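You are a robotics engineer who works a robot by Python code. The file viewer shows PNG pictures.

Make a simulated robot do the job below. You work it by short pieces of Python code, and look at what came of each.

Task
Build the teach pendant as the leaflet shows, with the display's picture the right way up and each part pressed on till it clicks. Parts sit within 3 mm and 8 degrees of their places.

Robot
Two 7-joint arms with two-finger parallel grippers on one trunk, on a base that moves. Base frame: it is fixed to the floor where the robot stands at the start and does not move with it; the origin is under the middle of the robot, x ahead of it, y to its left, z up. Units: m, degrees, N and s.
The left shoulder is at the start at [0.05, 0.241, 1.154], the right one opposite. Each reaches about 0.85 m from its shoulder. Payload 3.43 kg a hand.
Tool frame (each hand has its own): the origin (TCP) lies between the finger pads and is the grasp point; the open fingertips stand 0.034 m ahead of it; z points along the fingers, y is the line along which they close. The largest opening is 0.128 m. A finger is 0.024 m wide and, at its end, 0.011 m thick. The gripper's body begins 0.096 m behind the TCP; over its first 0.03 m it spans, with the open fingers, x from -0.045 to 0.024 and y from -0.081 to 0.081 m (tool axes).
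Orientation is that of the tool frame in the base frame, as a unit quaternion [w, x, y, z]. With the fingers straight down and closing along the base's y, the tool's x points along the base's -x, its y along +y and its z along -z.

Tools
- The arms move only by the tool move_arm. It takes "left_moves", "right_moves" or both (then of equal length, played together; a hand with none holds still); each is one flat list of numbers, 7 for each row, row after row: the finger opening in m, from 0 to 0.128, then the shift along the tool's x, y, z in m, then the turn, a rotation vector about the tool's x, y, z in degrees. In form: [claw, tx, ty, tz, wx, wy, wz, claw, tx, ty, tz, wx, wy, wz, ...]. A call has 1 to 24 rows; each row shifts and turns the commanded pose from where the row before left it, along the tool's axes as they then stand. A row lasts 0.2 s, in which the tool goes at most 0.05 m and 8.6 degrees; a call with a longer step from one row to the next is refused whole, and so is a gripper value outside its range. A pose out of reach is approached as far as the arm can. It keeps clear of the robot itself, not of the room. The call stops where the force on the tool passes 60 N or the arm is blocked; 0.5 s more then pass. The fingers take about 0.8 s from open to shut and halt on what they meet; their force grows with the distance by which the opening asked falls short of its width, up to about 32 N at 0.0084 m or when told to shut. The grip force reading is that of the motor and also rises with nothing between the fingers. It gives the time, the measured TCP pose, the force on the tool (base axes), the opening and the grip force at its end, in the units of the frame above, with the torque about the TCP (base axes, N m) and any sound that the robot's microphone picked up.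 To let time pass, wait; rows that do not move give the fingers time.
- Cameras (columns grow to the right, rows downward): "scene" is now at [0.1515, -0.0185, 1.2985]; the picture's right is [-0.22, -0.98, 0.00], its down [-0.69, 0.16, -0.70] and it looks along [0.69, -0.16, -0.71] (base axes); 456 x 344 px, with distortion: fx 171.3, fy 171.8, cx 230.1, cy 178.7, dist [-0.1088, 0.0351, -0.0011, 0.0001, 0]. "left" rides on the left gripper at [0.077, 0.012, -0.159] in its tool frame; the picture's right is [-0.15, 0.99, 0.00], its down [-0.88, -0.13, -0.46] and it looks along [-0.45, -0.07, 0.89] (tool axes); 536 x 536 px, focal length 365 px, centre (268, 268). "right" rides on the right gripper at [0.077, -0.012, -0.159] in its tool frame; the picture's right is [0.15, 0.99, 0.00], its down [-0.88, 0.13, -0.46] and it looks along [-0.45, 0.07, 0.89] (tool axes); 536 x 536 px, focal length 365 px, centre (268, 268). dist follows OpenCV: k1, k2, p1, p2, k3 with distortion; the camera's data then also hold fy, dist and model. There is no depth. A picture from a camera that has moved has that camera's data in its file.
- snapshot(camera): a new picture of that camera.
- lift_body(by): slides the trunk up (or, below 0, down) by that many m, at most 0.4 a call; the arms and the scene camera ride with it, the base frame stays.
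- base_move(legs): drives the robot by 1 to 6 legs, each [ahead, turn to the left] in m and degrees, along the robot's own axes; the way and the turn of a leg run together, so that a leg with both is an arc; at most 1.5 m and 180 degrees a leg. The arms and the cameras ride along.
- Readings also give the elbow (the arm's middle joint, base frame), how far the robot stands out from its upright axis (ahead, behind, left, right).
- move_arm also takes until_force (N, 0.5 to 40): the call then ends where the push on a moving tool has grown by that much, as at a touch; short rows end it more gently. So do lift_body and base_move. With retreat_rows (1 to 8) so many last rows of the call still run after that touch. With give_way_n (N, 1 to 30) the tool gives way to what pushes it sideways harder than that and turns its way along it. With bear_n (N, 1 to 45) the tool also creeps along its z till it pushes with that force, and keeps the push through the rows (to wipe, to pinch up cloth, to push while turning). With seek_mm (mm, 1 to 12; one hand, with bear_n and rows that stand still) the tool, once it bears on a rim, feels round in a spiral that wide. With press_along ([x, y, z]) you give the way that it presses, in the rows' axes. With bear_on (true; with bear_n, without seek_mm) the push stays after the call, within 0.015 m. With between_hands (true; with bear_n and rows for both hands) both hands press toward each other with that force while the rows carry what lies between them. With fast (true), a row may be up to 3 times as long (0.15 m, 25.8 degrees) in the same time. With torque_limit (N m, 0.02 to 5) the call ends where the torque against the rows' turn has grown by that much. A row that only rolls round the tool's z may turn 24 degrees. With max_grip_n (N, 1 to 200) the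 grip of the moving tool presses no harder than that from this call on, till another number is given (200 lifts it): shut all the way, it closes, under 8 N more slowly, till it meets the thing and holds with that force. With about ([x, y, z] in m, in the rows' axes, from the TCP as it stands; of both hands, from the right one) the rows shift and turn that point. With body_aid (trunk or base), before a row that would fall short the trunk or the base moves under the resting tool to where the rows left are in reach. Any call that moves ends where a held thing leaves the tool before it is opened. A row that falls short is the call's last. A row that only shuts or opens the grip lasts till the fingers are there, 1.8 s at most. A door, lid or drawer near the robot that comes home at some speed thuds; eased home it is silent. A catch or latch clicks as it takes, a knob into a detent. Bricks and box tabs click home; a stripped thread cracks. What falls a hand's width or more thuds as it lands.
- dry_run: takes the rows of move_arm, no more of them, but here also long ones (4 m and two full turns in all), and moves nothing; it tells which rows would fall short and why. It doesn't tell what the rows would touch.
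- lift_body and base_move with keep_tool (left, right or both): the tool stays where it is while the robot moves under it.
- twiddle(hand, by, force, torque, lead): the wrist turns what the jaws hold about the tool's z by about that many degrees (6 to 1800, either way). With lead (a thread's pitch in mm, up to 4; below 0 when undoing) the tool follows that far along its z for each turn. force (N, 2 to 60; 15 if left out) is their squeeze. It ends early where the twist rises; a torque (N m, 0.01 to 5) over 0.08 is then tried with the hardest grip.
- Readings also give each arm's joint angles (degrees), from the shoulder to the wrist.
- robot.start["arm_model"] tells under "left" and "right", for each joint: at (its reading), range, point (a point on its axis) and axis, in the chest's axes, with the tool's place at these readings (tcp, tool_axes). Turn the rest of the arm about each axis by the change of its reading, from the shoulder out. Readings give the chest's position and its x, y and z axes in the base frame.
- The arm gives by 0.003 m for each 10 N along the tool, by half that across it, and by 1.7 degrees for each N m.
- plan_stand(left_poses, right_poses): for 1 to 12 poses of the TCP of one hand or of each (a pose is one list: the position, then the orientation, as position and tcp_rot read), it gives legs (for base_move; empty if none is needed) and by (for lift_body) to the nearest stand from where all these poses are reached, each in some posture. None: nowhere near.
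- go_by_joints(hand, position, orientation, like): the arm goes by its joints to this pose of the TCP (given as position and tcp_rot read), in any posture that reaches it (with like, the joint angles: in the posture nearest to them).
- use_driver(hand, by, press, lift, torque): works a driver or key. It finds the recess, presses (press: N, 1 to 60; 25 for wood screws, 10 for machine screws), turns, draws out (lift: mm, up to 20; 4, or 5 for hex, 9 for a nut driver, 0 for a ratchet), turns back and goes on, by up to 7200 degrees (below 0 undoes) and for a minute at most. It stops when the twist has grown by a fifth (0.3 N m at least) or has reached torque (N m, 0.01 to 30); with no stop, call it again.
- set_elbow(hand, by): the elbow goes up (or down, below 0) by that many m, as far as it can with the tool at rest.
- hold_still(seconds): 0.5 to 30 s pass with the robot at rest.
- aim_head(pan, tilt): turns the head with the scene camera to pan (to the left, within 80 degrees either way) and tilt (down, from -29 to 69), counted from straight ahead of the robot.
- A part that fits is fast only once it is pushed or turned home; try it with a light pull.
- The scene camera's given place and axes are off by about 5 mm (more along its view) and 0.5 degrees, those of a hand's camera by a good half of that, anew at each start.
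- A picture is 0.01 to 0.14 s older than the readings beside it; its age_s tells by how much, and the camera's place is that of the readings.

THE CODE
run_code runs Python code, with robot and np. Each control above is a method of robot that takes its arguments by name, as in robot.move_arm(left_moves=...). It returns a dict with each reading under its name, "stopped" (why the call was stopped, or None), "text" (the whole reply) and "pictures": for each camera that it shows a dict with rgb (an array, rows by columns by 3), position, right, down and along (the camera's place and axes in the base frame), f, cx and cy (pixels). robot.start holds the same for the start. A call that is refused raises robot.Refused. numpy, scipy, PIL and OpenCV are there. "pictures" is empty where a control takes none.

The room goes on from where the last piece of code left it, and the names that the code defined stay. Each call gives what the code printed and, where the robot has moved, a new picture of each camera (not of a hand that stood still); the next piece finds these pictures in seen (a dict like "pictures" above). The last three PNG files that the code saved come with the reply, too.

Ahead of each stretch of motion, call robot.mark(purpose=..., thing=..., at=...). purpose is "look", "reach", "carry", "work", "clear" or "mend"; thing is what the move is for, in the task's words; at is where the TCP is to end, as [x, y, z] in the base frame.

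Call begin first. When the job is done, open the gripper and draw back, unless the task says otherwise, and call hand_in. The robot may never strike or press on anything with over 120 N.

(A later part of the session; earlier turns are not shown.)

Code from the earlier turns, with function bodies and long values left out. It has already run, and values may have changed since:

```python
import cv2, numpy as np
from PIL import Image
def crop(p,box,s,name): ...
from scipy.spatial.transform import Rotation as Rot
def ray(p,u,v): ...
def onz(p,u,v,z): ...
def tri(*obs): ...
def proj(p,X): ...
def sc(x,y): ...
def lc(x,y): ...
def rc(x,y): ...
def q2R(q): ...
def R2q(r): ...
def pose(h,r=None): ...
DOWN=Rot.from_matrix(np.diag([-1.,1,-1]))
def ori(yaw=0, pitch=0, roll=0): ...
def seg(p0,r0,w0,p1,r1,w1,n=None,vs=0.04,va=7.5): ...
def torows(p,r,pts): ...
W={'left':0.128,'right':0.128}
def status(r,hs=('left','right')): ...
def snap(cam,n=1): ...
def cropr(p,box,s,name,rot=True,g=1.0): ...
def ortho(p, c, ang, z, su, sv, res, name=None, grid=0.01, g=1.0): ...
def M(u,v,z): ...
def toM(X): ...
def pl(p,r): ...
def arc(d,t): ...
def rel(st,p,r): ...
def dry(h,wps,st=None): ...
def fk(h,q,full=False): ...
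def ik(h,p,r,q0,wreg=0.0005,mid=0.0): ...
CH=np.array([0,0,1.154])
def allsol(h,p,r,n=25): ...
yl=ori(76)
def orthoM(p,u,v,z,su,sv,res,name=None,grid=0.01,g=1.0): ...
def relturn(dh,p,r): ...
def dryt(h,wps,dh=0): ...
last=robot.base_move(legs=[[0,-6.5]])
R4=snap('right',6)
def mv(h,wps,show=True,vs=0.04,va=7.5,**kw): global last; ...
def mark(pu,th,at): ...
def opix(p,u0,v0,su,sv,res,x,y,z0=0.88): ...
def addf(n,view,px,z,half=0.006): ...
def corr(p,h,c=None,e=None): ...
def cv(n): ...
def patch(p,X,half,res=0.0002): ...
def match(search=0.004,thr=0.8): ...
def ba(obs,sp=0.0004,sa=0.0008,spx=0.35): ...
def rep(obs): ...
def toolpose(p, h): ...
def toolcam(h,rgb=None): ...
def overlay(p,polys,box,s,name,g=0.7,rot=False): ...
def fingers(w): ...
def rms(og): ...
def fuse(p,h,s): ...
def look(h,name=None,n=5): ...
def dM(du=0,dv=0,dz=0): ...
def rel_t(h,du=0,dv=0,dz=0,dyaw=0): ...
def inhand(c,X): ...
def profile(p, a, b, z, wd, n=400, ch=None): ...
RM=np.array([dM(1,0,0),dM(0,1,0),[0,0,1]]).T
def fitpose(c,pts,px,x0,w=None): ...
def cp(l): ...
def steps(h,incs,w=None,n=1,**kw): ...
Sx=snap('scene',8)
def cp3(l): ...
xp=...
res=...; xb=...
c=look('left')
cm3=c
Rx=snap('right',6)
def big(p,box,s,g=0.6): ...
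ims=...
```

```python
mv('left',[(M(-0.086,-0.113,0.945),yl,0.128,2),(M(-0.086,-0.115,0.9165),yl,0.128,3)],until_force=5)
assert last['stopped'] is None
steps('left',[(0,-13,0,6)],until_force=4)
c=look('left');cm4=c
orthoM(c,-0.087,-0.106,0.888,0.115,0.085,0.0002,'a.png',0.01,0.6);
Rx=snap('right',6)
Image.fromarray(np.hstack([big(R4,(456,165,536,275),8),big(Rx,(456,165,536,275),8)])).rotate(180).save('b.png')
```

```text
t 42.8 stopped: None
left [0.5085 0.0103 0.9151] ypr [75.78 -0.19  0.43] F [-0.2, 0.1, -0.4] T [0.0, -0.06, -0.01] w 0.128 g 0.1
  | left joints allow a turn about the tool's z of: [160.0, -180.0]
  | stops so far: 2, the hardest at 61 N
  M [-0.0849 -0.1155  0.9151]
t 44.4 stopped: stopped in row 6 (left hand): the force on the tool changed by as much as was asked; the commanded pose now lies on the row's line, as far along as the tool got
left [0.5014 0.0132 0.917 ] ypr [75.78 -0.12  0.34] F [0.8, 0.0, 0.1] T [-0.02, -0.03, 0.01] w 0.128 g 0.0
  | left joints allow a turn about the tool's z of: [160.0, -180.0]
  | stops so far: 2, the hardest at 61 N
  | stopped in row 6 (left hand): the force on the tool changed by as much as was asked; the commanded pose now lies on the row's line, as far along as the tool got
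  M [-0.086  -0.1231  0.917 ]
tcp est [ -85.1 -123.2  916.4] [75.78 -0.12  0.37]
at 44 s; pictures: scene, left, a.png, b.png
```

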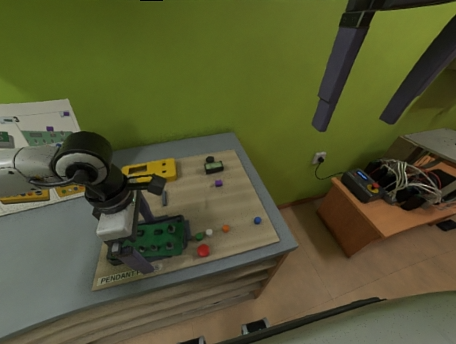

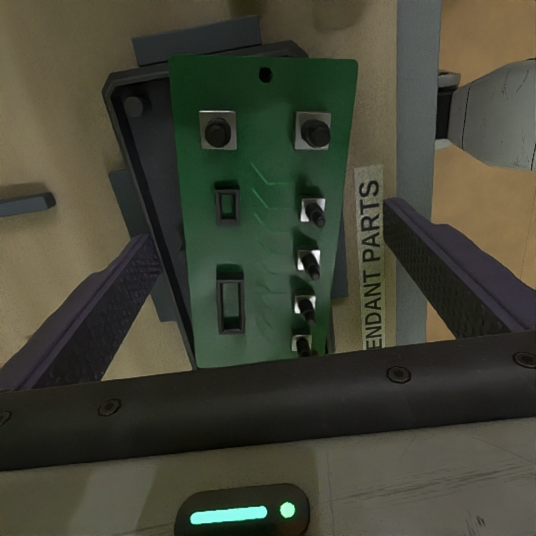

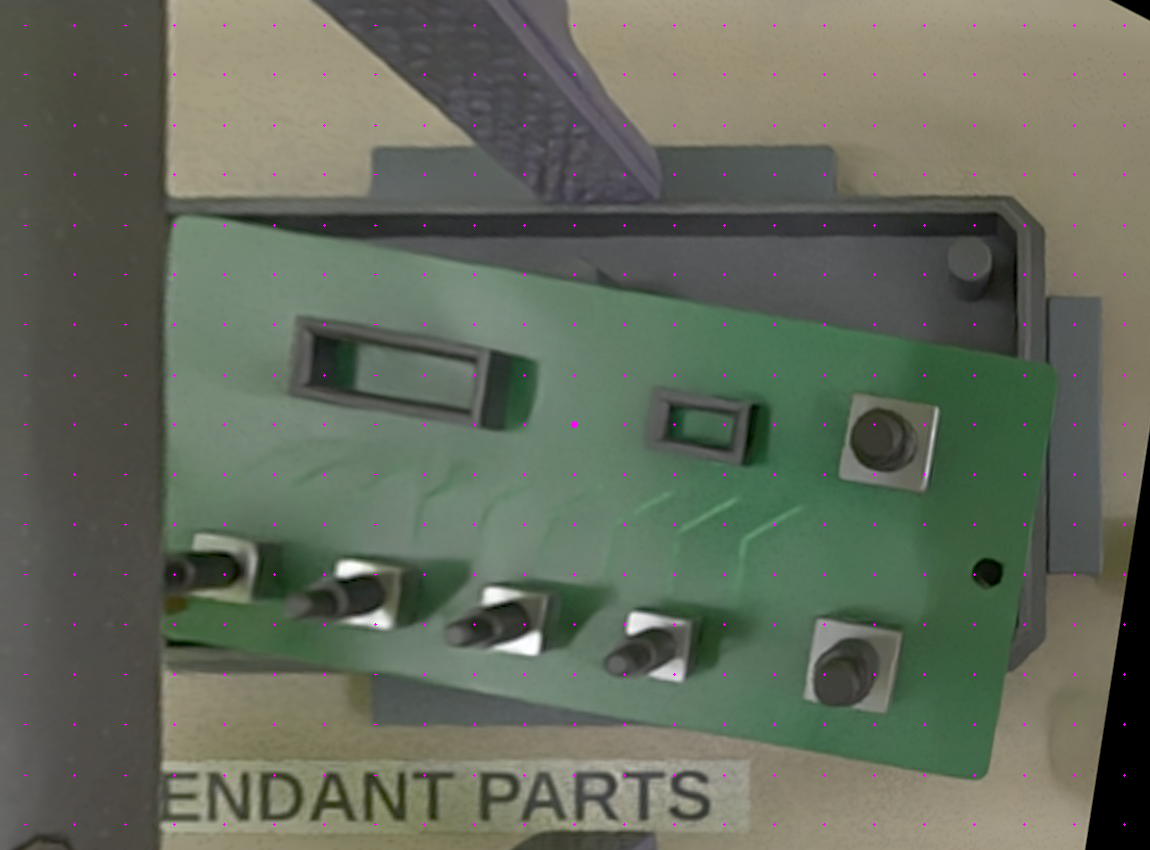

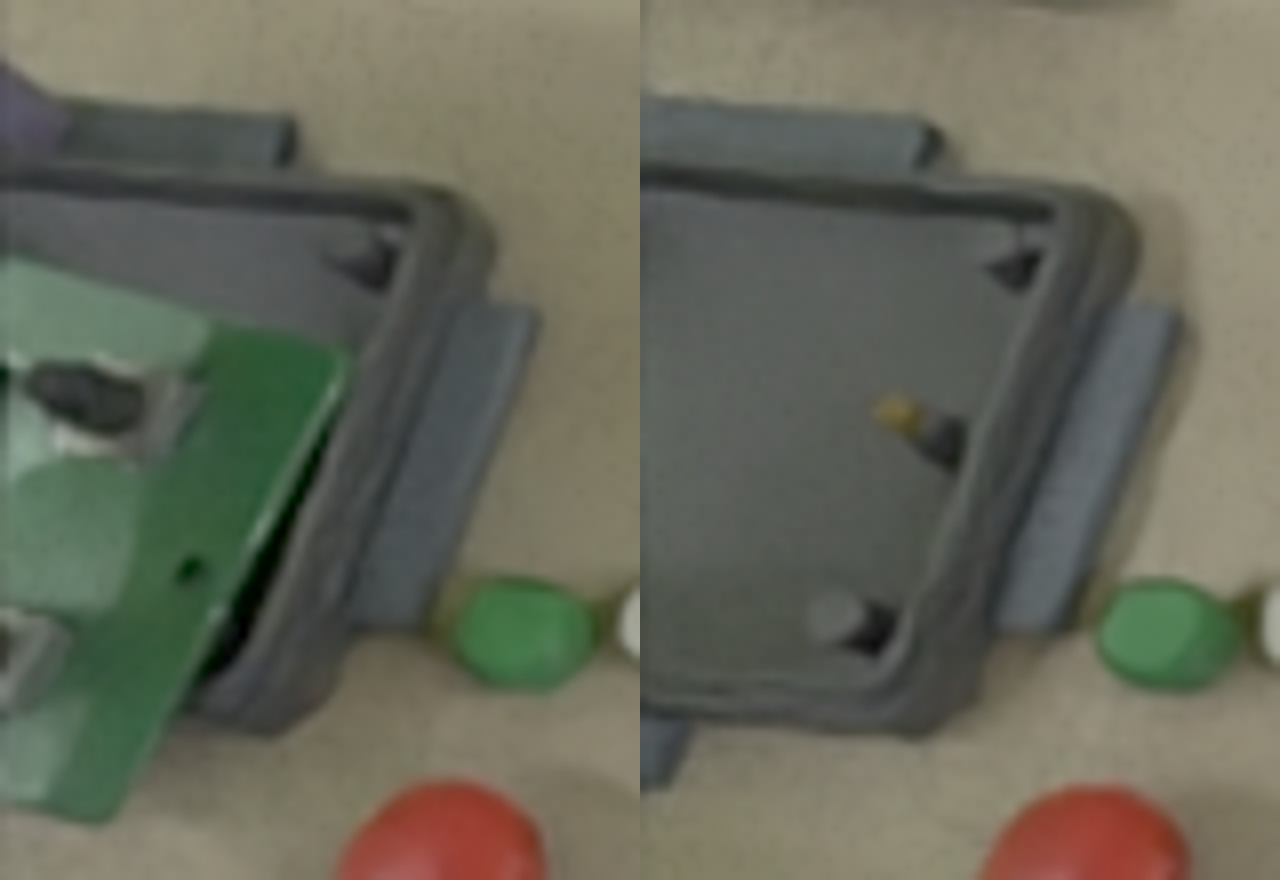

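```python
mark('mend','circuit board',M(-0.085,-0.100,0.925))
mv('left',[(M(-0.085,-0.120,0.919),yl,0.128,1),(M(-0.085,-0.116,0.9255),yl,0.128,1),(M(-0.085,-0.116,0.9255),yl,0.094,4)])
print(toM(pose('left')[0]))
assert pose('left')[0][2]>0.9235
mv('left',[(M(-0.085,-0.0995,0.925),yl,0.094,9)],until_force=3)
c=look('left');cm5=c
orthoM(c,-0.087,-0.106,0.890,0.115,0.085,0.0002,'a.png',0.01,0.6);
```

```text
t 46.3 stopped: None
left [0.508  0.0092 0.9267] ypr [76.35 -0.09 -0.07] F [0.1, 0.5, 0.0] T [0.0, 0.02, 0.02] w 0.094 g 0.1
  | left joints allow a turn about the tool's z of: [160.0, -180.0]
  | stops so far: 2, the hardest at 61 N
  M [-0.0837 -0.1157  0.9267]
[-0.0837 -0.1157  0.9267]
t 48.7 stopped: None
left [0.525  0.0061 0.9249] ypr [75.78  0.09  0.07] F [-1.4, 0.2, -0.5] T [0.0, 0.04, 0.03] w 0.0942 g 1.1
  | left joints allow a turn about the tool's z of: [160.0, -180.0]
  | stops so far: 2, the hardest at 61 N
  M [-0.0848 -0.0984  0.9249]
tcp est [-84.5 -98.5 924.8] [75.8   0.04  0.07]
at 49 s; pictures: scene, left, a.png
```

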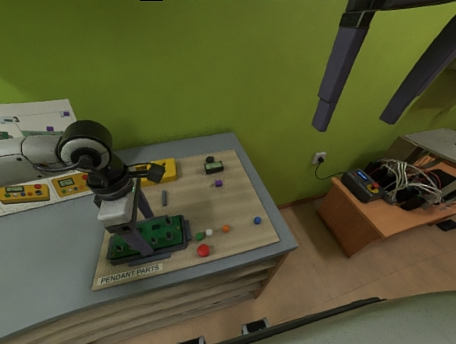

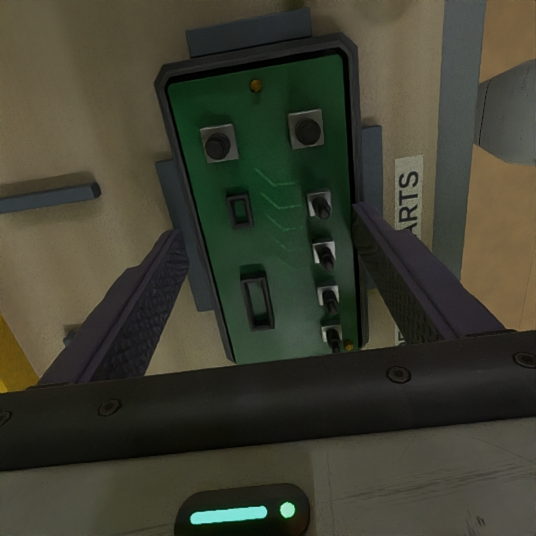

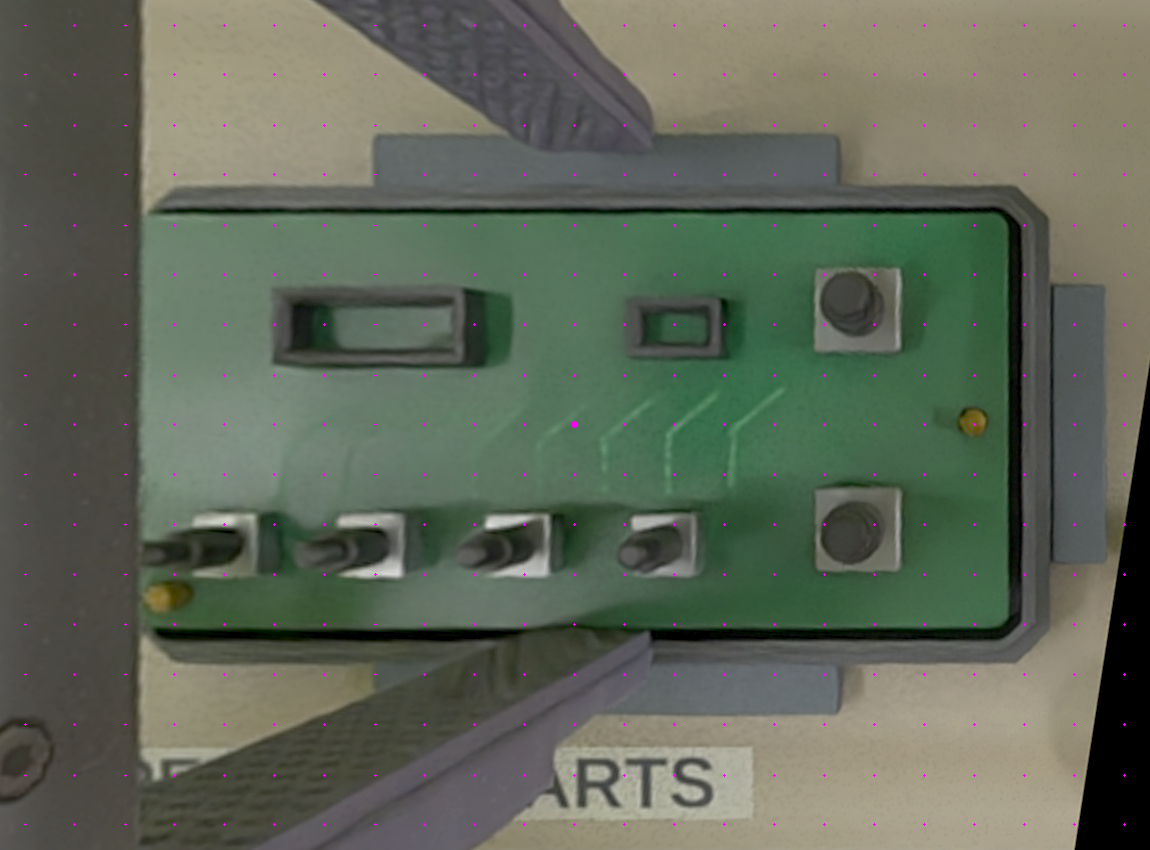

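```python
mark('work','circuit board',M(-0.086,-0.106,0.926))
mv('left',[(M(-0.0855,-0.103,0.927),yl,0.094,1),(M(-0.086,-0.1058,0.934),yl,0.094,2)])
assert pose('left')[0][2]>0.930
mv('left',[(None,None,0.069,1)])
c=look('left')
orthoM(c,-0.087,-0.106,0.890,0.115,0.085,0.0002,'a.png',0.01,0.6);
assert abs(toM(c['tcp'])[1]+0.106)<0.0025
steps('left',[(0,0,-19,8)],until_force=30)
```

```text
t 49.5 stopped: None
left [0.5179 0.0113 0.9322] ypr [75.78  0.16 -0.02] F [0.0, -0.3, -0.3] T [-0.02, -0.01, 0.01] w 0.0936 g 0.0
  | left joints allow a turn about the tool's z of: [160.0, -180.0]
  | stops so far: 2, the hardest at 61 N
  M [-0.0881 -0.1066  0.9322]
t 50.3 stopped: None
left [0.5179 0.0113 0.9322] ypr [75.78  0.16 -0.02] F [-0.9, 0.0, -0.1] T [-0.02, 0.03, 0.0] w 0.0691 g 0.1
  | left joints allow a turn about the tool's z of: [160.0, -180.0]
  | stops so far: 2, the hardest at 61 N
  M [-0.0881 -0.1066  0.9322]
tcp est [ -87.2 -106.6  931.3] [75.79  0.1  -0.01]
t 52.2 stopped: None
left [0.5186 0.009  0.9266] ypr [75.78  0.09  0.07] F [-0.4, 4.7, 27.7] T [0.29, 0.32, 0.04] w 0.0691 g 0.0
  | left joints allow a turn about the tool's z of: [160.0, -180.0]
  | stops so far: 2, the hardest at 61 N
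  M [-0.0861 -0.1054  0.9266]
at 52 s; pictures: scene, left, a.png
```

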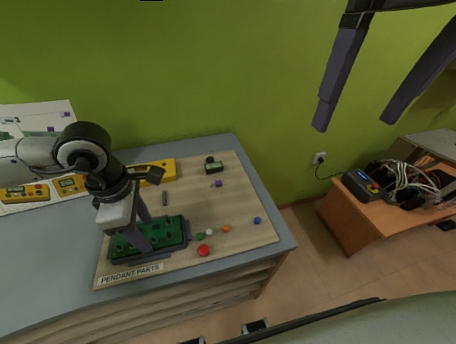

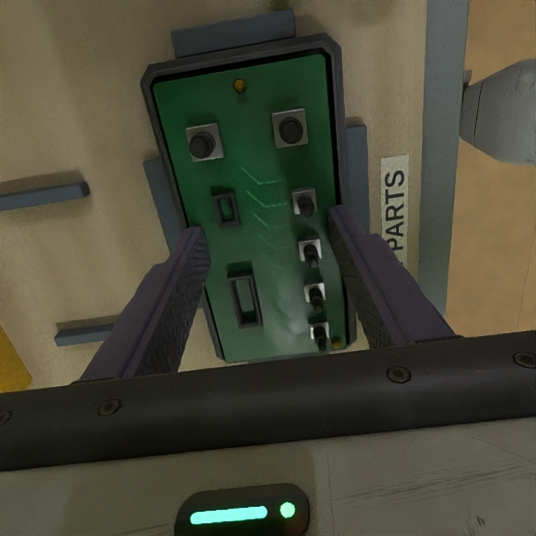

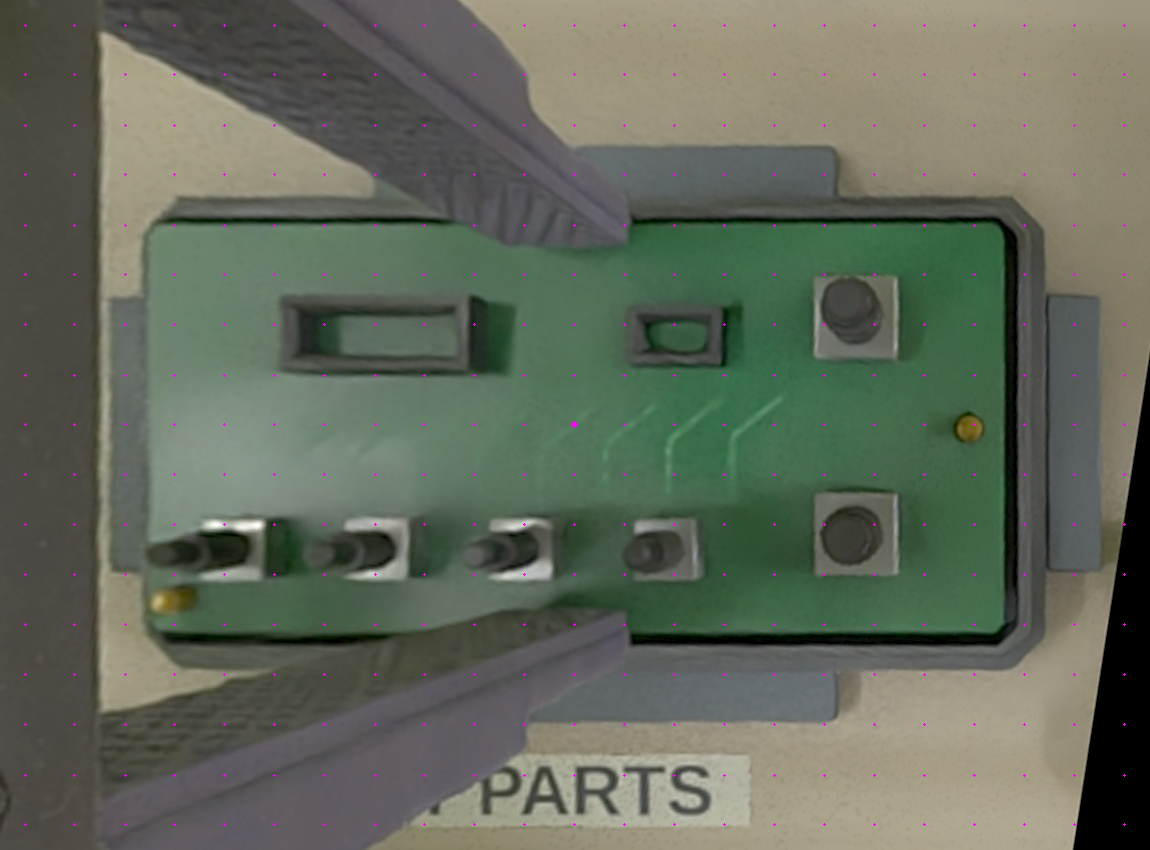

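```python
CMD={'left':None,'right':None}
CMD['left']=(pose('left')[0]+np.array([0,0,-0.0134]),pose('left')[1])
def start(h): return CMD[h] if CMD[h] is not None else pose(h)
def status(r,hs=('left','right')):
    s='t %s'%r['time']
    for h in hs:
        p,rr=pose(h,r); e=(rr*DOWN.inv()).as_euler('ZYX',degrees=True);F=np.array(r[h+'_ft_force'])
        s+=' | %s M %s ypr %s F(uvz) %s T %s w %s g %s'%(h,(toM(p)*1000).round(1),e.round(2),(F@RM).round(1),(np.array(r[h+'_ft_torque'])@RM).round(2),r[h+'_width'],r[h+'_grasp_force'])
    print(s)
    for l in r['text'].split('\n'):
        if not l.startswith(('left_','right_','time','trunk travel','robot x','stands out','chest','head pan','left joints','right joints','stops so far')): print('   >>',l)
def mv(h,wps,vs=0.04,va=7.5,**kw):
    global last
    p,r=start(h);w=W[h];pts=[];p0,r0=p,r
    for wp in wps:
        q,o,w1=wp[:3];n=wp[3] if len(wp)>3 else None
        q=p if q is None else np.array(q,float);o=r if o is None else o;w1=w if w1 is None else w1
        pts+=seg(p,r,w,q,o,w1,n,vs,va);p,r,w=q,o,w1
    assert len(pts)<=24,len(pts)
    last=robot.move_arm(**{h+'_moves':torows(p0,r0,pts)},**kw);W[h]=w
    CMD[h]=None
    if last['stopped'] is None and np.linalg.norm(last[h+'_ft_force'])>4 and 'bear_n' not in kw and 'retreat_rows' not in kw: CMD[h]=(p,r)
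    status(last,(h,))
    return last
def steps(h,incs,w=None,n=1,**kw):
    p,r=start(h);wps=[]
    for d in incs:
        p=p+dM(*(np.array(d[:3])/1000));wps.append((p,r,w,d[3] if len(d)>3 else n))
    return mv(h,wps,**kw)
mv('left',[(M(-0.0861,-0.1058,0.931),yl,None,2)])
assert np.linalg.norm(last['left_ft_force'])<3
mv('left',[(None,None,0.090,1)])
mv('left',[(M(-0.0861,-0.1062,0.9232),yl,None,2)],until_force=4)
c=look('left')
orthoM(c,-0.087,-0.106,0.890,0.115,0.085,0.0002,'a.png',0.01,0.6);
```

```text
t 53.0 | left M [ -85.9 -106.   932.3] ypr [76.35 -0.14  0.18] F(uvz) [ 0.6  0.1 -0.3] T [0. 0. 0.] w 0.0691 g 0.1
t 53.8 | left M [ -85.9 -105.9  932.5] ypr [76.35 -0.14  0.18] F(uvz) [-0.1  1.2  0. ] T [ 0.01 -0.02  0.01] w 0.0897 g 0.0
t 54.6 | left M [ -85.9 -107.4  922. ] ypr [75.78 -0.16  0.02] F(uvz) [-0.2  0.3 -0.2] T [-0.04  0.01  0.02] w 0.0897 g 0.1
tcp est [ -85.7 -107.4  921.8] [75.77 -0.12  0.07]
at 55 s; pictures: scene, left, a.png
```

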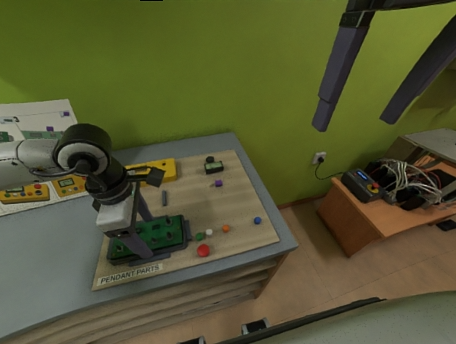

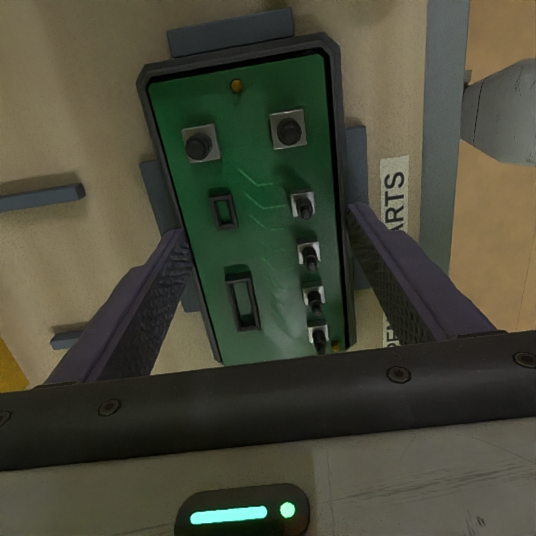

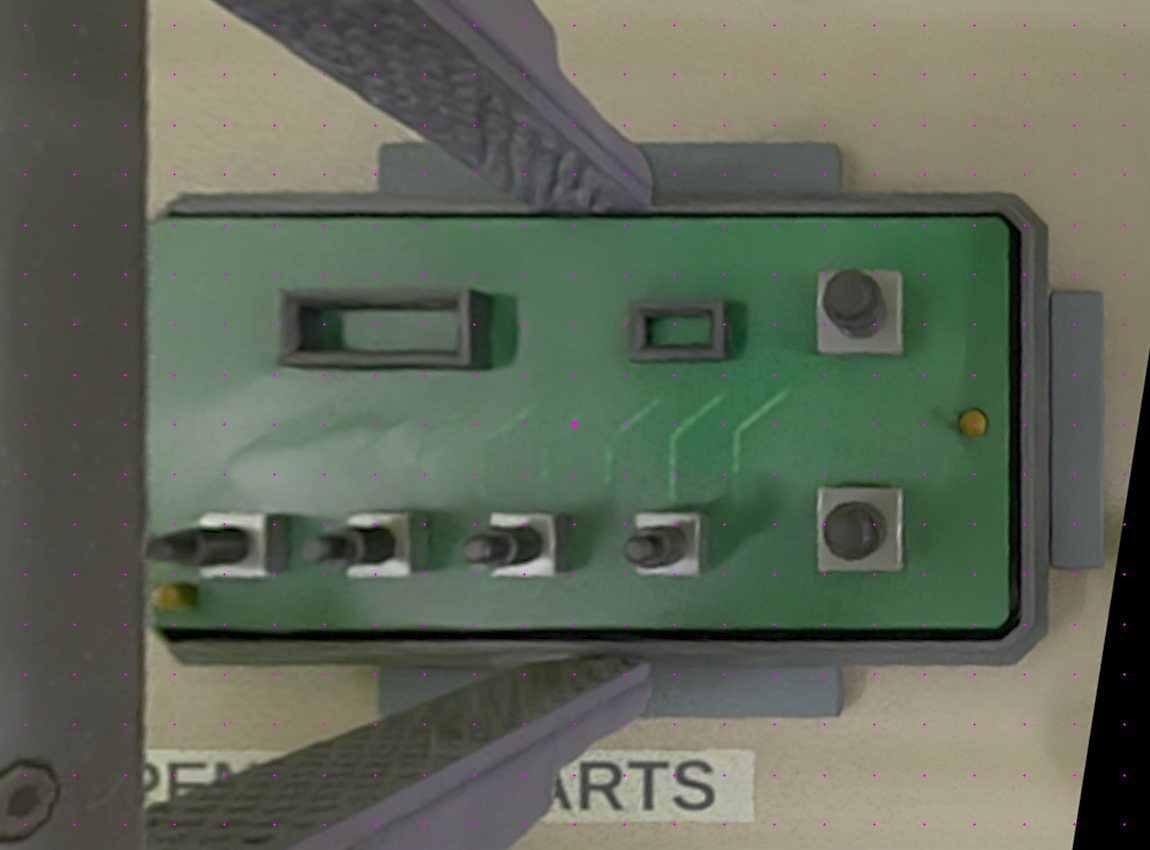

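```python
mv('left',[(M(-0.0859,-0.1056,0.9234),yl,0.090,1),(None,None,0.076,1)])
c1=look('left')
steps('left',[(0,0,3.5,3)],until_force=5)
c2=look('left')
Image.fromarray(np.hstack([big(c1,(130,0,380,370),3),big(c2,(130,0,380,370),3)])).save('a.png')
```

```text
t 55.5 | left M [ -87.5 -105.8  923.8] ypr [75.78 -0.04 -0.32] F(uvz) [-0.4 -0.8  0.3] T [0.01 0.01 0.03] w 0.081 g 19.3
tcp est [ -87.2 -105.5  923. ] [75.83 -0.06 -0.35]
t 56.6 | left M [ -87.  -105.3  927.3] ypr [75.78 -0.04 -0.32] F(uvz) [-0.4 -0.2 -0.8] T [-0.01  0.01  0.01] w 0.081 g 19.2
tcp est [ -86.6 -105.2  926.2] [75.78  0.05 -0.37]
at 57 s; pictures: scene, left, a.png
```

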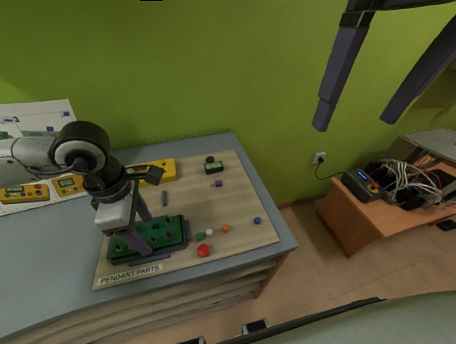

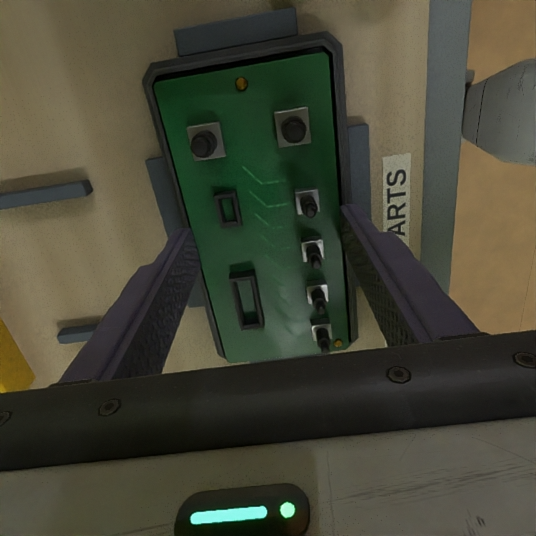

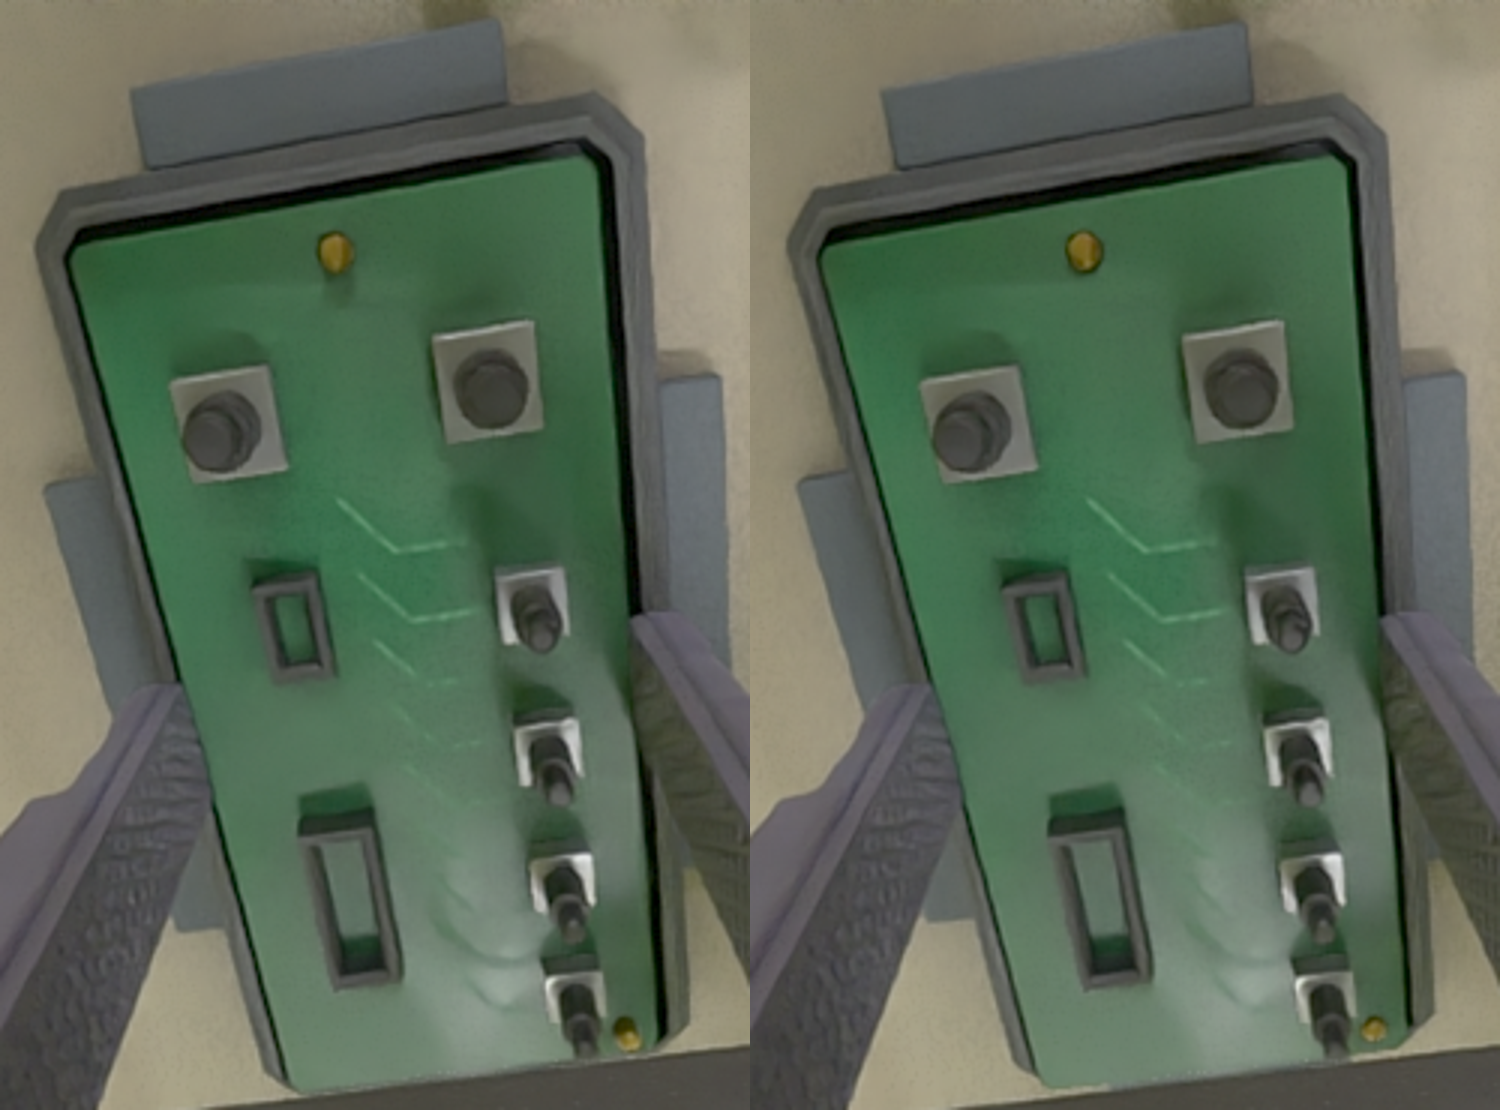

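```python
mark('work','circuit board',M(-0.087,-0.1055,0.923))
mv('left',[(None,None,0.068,1)])
steps('left',[(0,0,18,3)],until_force=5)
steps('left',[(0,0,-11,2)],until_force=5)
c=look('left')
orthoM(c,-0.087,-0.106,0.8905+c['tcp'][2]-c1['tcp'][2],0.11,0.075,0.00018,'a.png',0.01,0.7);
```

```text
t 57.2 | left M [ -87.  -105.2  927.1] ypr [75.78 -0.04 -0.32] F(uvz) [-0.   0.1 -0.5] T [-0.02 -0.    0.01] w 0.0814 g 31.5
t 59.1 | left M [ -87.5 -105.4  946.5] ypr [75.78 -0.04 -0.32] F(uvz) [-1.6 -0.3  1.7] T [-0.01 -0.    0.04] w 0.0684 g 0.0
   >> stopped in row 3 (left hand): the held thing left the tool; the commanded pose is now the measured one
t 59.9 | left M [ -87.3 -106.3  934.9] ypr [75.78 -0.04 -0.32] F(uvz) [0.  0.7 0.1] T [-0.04 -0.01  0.  ] w 0.0684 g 0.0
tcp est [ -87.7 -106.5  935.2] [75.81  0.   -0.38]
at 60 s; pictures: scene, left, a.png
```

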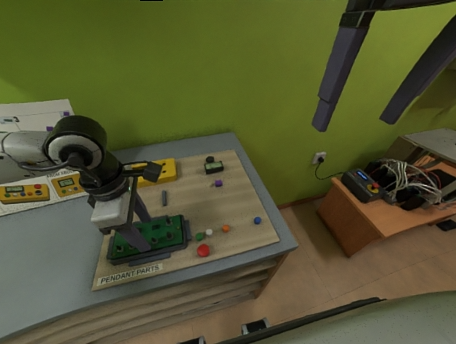

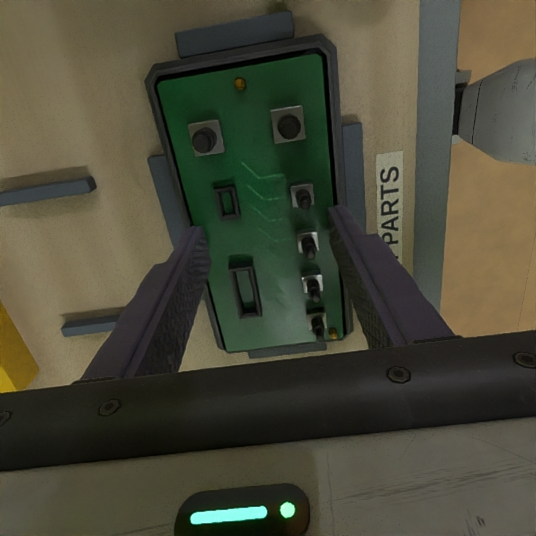

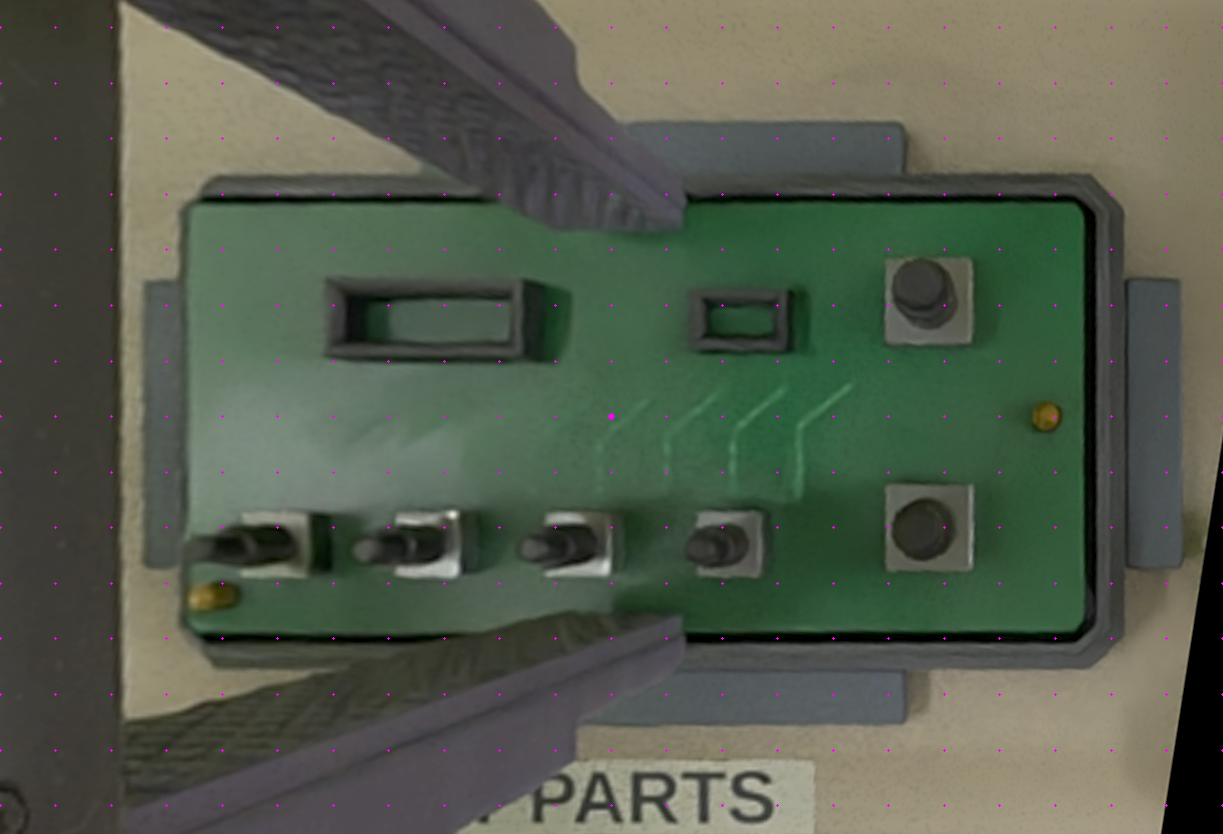

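```python
steps('left',[(0,0,-24,10)],until_force=30)
```

```text
t 62.6 | left M [ -85.6 -104.2  926.5] ypr [75.78 -0.09 -0.07] F(uvz) [-2.   0.5  3.9] T [-0.1   0.02  0.03] w 0.0683 g 0.0
   >> stopped in row 10 (left hand): the force on the tool changed by as much as was asked; the commanded pose now lies on the row's line, as far along as the tool got
at 63 s; pictures: scene, left
```

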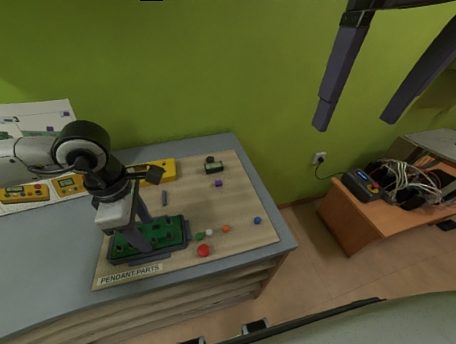

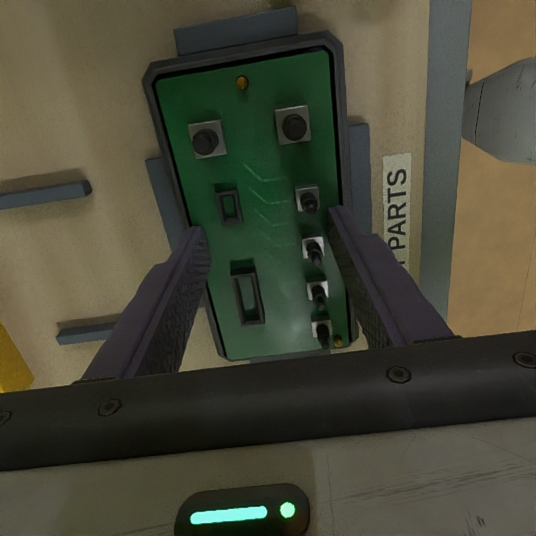

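```python
mark('clear','circuit board',M(-0.086,-0.104,0.975))
steps('left',[(0,0,20,1),(0,0,28,1)])
assert pose('left')[0][2]>0.967
mark('reach','yellow cover',M(-0.103,0.135,1.0))
mv('left',[(M(-0.09,-0.07,0.995),yl,0.085,1),(M(-0.103,0.135,1.0),yl,0.128,6)])
cc1=look('left','L11')
orthoM(cc1,-0.10,0.146,0.8955,0.12,0.075,0.00018,'a.png',0.01,0.8)
def chestrel(p,r):
    A=np.array(last['chest axes']);A=A if A[1][0]<0 and False else A
    Z=Rot.from_euler('z',-last['robot x, y, heading'][2],degrees=True)
    return Z.apply(p-np.array(last['chest position'])),Z*r
yr=ori(76)
q0=np.array([98,19,-104,72,101,-82,-39.])
for u,v,z in [(0.133,0.02,1.01),(0.133,0.035,0.91),(-0.067,-0.087,0.93),(0.132,0.113,0.92),(-0.153,-0.13,0.95),(0.207,-0.13,0.91),(0.046,-0.176,0.91)]:
    q,e=ik('right',*chestrel(M(u,v,z),yr),q0,0.002,0.02);print(u,v,z,q.round(0),round(e,4))
qa=np.array(last['right_joint angles']);qb,e=ik('right',*chestrel(M(0.133,0.02,1.01),yr),q0,0.002,0.02)
for t in np.linspace(0,1,11):
    p,Rr,ps=fk('right',qa+(qb-qa)*t,True);print(round(t,1),(p+CH).round(3),'z',Rr[:,2].round(2),'elbow',(ps[3]+CH).round(3))
```

```text
t 63.3 | left M [ -86.9 -106.9  972.3] ypr [75.78  0.01 -0.57] F(uvz) [-0.1 -0.7 -0.3] T [ 0.02 -0.    0.02] w 0.0683 g 0.0
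t 65.2 | left M [-104.2  135.8  999. ] ypr [75.78 -0.1   0.5 ] F(uvz) [-0.1  0.2  0.3] T [ 0.02 -0.03  0.02] w 0.1273 g 0.0
tcp est [-103.8  136.   999. ] [75.75 -0.01  0.51]
0.133 0.02 1.01 [ 108.   17. -102.   75.  108.  -89.  -37.] 0.0001
0.133 0.035 0.91 [  96.   16. -102.   72.   99.  -82.  -38.] 0.0
-0.067 -0.087 0.93 [ 99.  -8. -98.  76. 101. -83. -10.] 0.0002
0.132 0.113 0.92 [  93.    1. -100.   37.  100.  -87.  -58.] 0.0004
-0.153 -0.13 0.95 [ 96. -23. -90.  64.  96. -90.  -5.] 0.0245
0.207 -0.13 0.91 [ 101.   44. -104.  120.   93.  -80.  -17.] 0.0001
0.046 -0.176 0.91 [ 101.   13. -102.  114.   96.  -77.    7.] 0.0001
0.0 [ 0.344 -0.275  1.205] z [ 0. -0. -1.] elbow [ 0.11  -0.451  1.375]
0.1 [ 0.351 -0.351  1.205] z [ 0.1   0.17 -0.98] elbow [ 0.066 -0.496  1.331]
0.2 [ 0.355 -0.406  1.178] z [ 0.17  0.34 -0.93] elbow [ 0.044 -0.528  1.273]
0.3 [ 0.369 -0.428  1.132] z [ 0.2   0.49 -0.85] elbow [ 0.047 -0.547  1.209]
0.4 [ 0.397 -0.413  1.083] z [ 0.18  0.62 -0.76] elbow [ 0.076 -0.551  1.152]
0.5 [ 0.432 -0.363  1.042] z [ 0.1   0.71 -0.7 ] elbow [ 0.125 -0.54   1.111]
0.6 [ 0.464 -0.291  1.018] z [-0.02  0.73 -0.69] elbow [ 0.185 -0.514  1.094]
0.7 [ 0.484 -0.212  1.006] z [-0.13  0.66 -0.74] elbow [ 0.246 -0.477  1.103]
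0.8 [ 0.495 -0.143  1.   ] z [-0.19  0.51 -0.84] elbow [ 0.297 -0.429  1.135]
0.9 [ 0.505 -0.096  0.999] z [-0.15  0.28 -0.95] elbow [ 0.329 -0.374  1.186]
1.0 [ 0.524 -0.078  1.009] z [ 0.  0. -1.] elbow [ 0.338 -0.314  1.245]
at 65 s; pictures: scene, left, a.png
```

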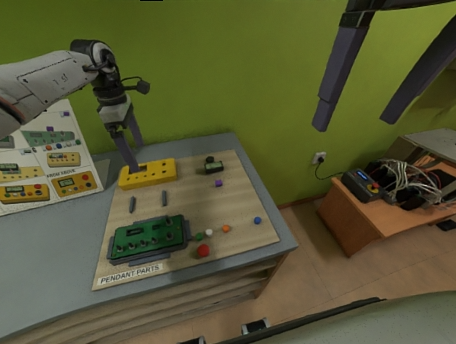

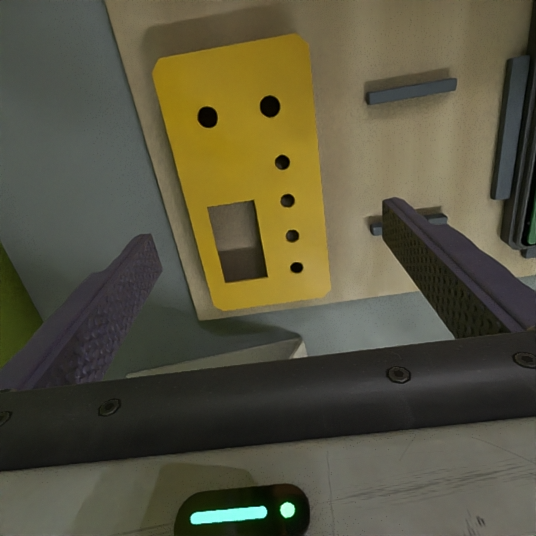

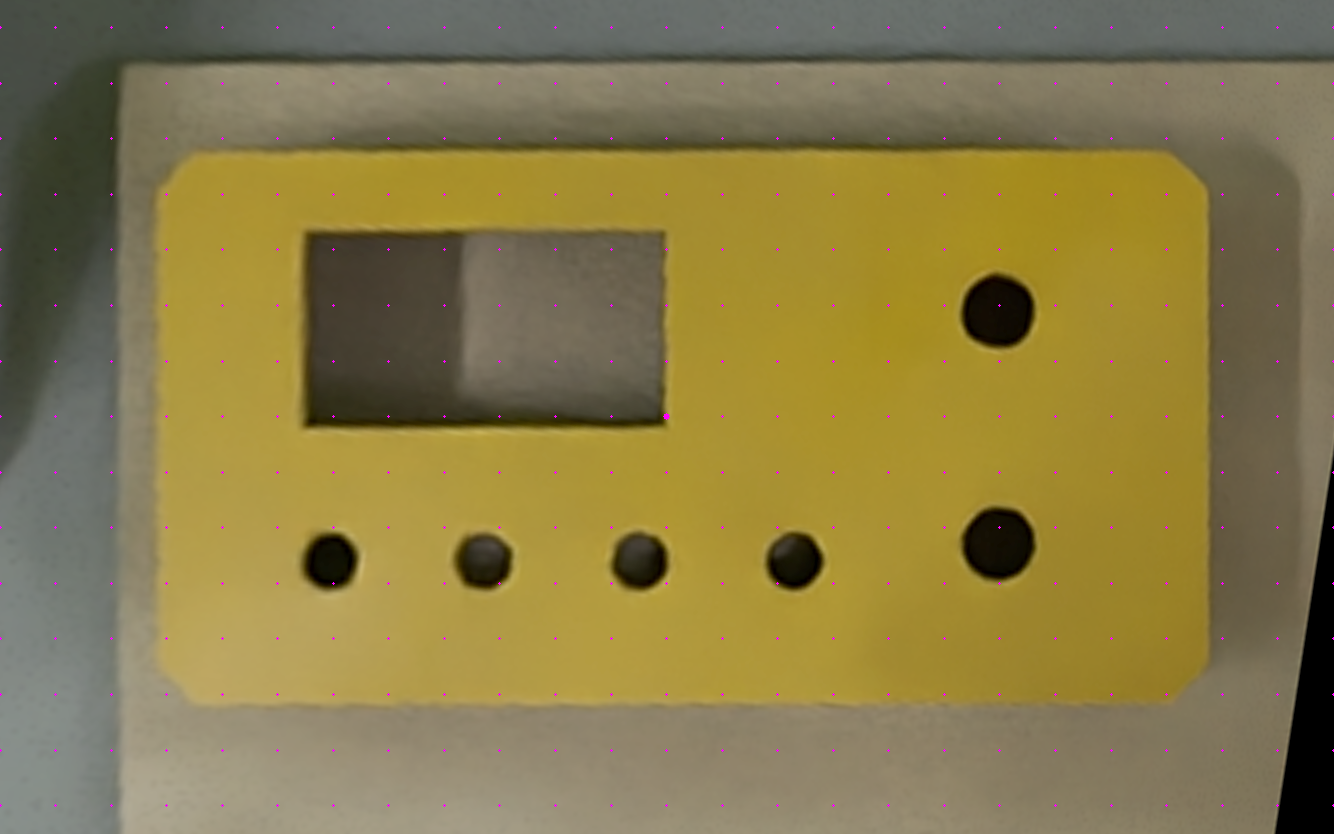

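```python
tp=M(0.133,0.02,1.01)
mark('reach','purple plug',tp)
last=robot.go_by_joints(hand='right',position=[float(x) for x in tp],orientation=[float(x) for x in R2q(yr)],like=[float(x) for x in qb])
status(last);print(last['right_joint angles'])
cr1=look('right','R5')
orthoM(cr1,0.1,0.0,0.883,0.14,0.2,0.00028,'a.png',0.01,0.8);
```

```text
t 70.1 | left M [-102.4  137.   998.8] ypr [75.78 -0.07  0.09] F(uvz) [ 0.4 -0.1 -0.4] T [ 0.   -0.01  0.01] w 0.1273 g 0.0 | right M [ 133.4   19.4 1010.4] ypr [76.03 -0.41 -0.03] F(uvz) [0.3 0.3 0. ] T [0.01 0.02 0.  ] w 0.128 g 0.0
[110.2, 16.9, -104.7, 74.7, 111.0, -87.0, -38.0]
tcp est [ 133.8   20.  1010.6] [76.07 -0.34 -0.12]
at 70 s; pictures: scene, right, a.png
```

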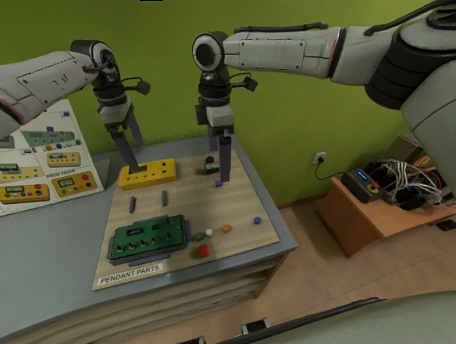

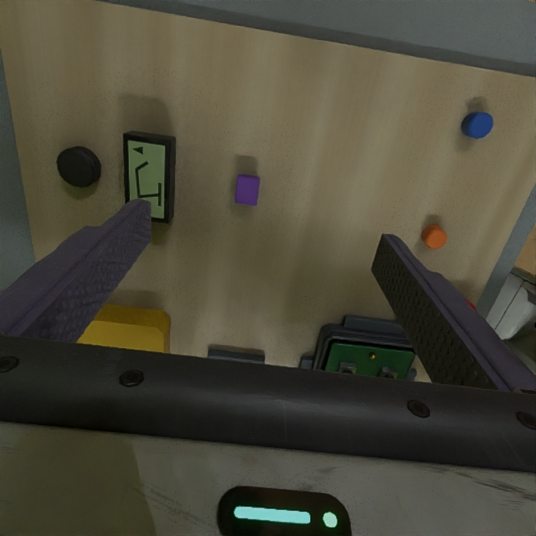

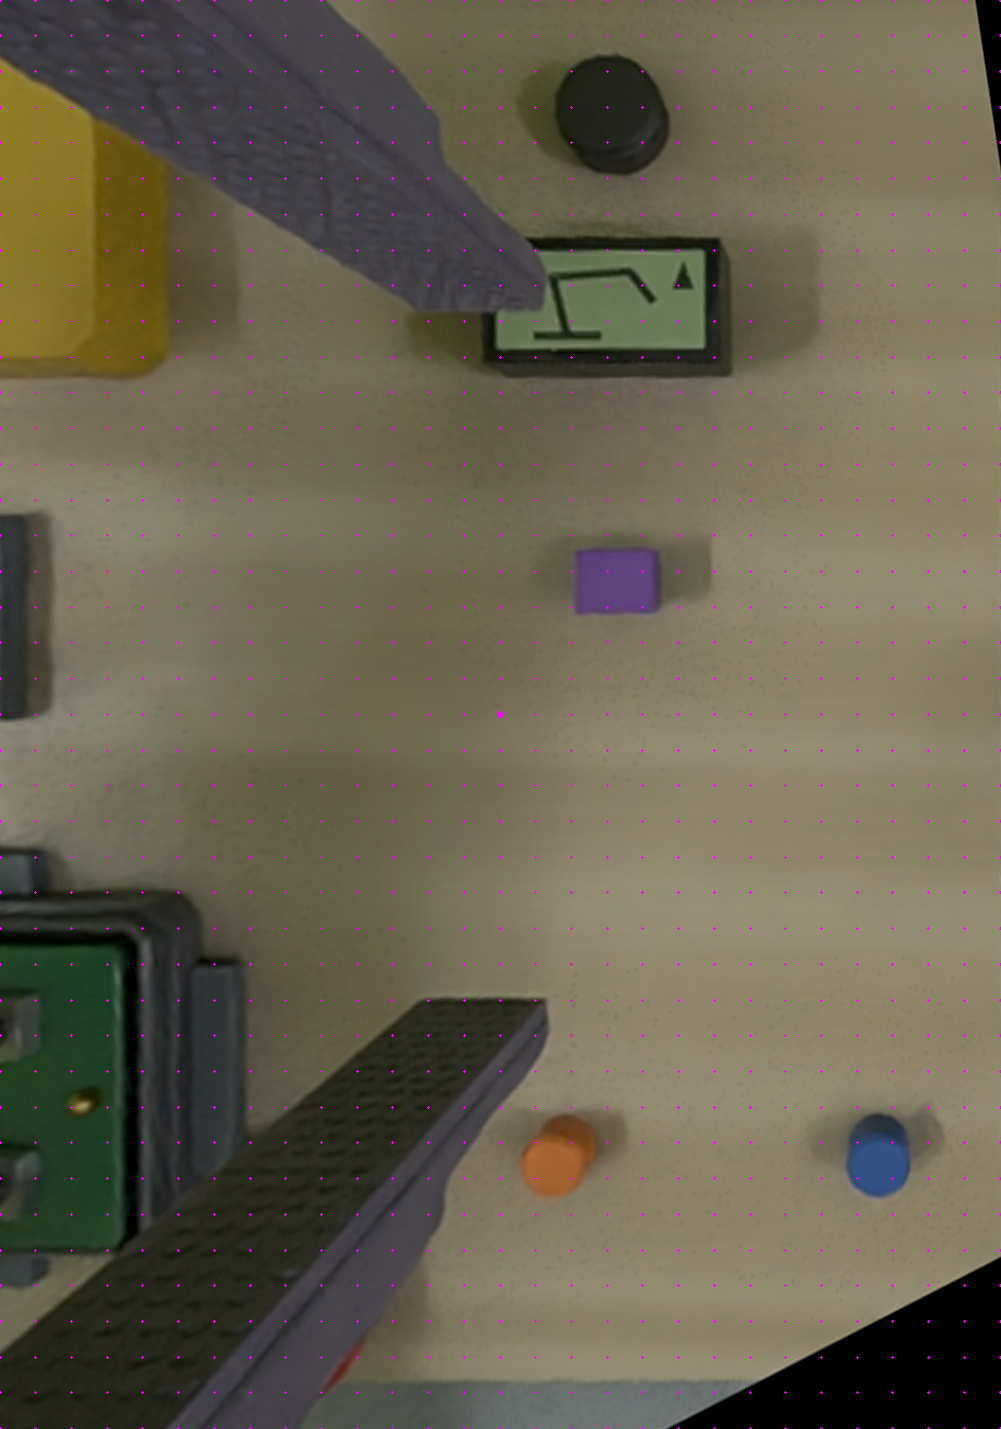

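```python
mv('right',[(M(0.132,0.036,0.945),yr,0.045,4)])
cr2=look('right','R6')
# fresh features for the right side
def addo(n,view,u,v,z,half): addf(n,view,proj(cv(view),M(u,v,z))[0],z,half)
ims=[orthoM(cv(v),0.132,0.085,0.899,0.05,0.11,0.0002,None,0.01,0.7) for v in('R4','R5','R6')]
Image.fromarray(np.hstack(ims)).save('a.png')
ims=[orthoM(cv(v),0.132,0.036,0.883,0.025,0.025,0.0001,None,0.005,0.7) for v in('R1','R3','R4','R5','R6')]
Image.fromarray(np.vstack([np.hstack(ims[:3]),np.hstack(ims[3:]+ims[:1])])).save('b.png')
```

```text
t 71.2 | right M [131.1  36.1 945.1] ypr [76.03  0.18  0.14] F(uvz) [ 0.3 -0.8  0.7] T [ 0.   -0.05  0.02] w 0.0446 g 0.0
tcp est [130.7  35.8 944.6] [76.03  0.26  0.09]
at 71 s; pictures: scene, right, a.png, b.png
```

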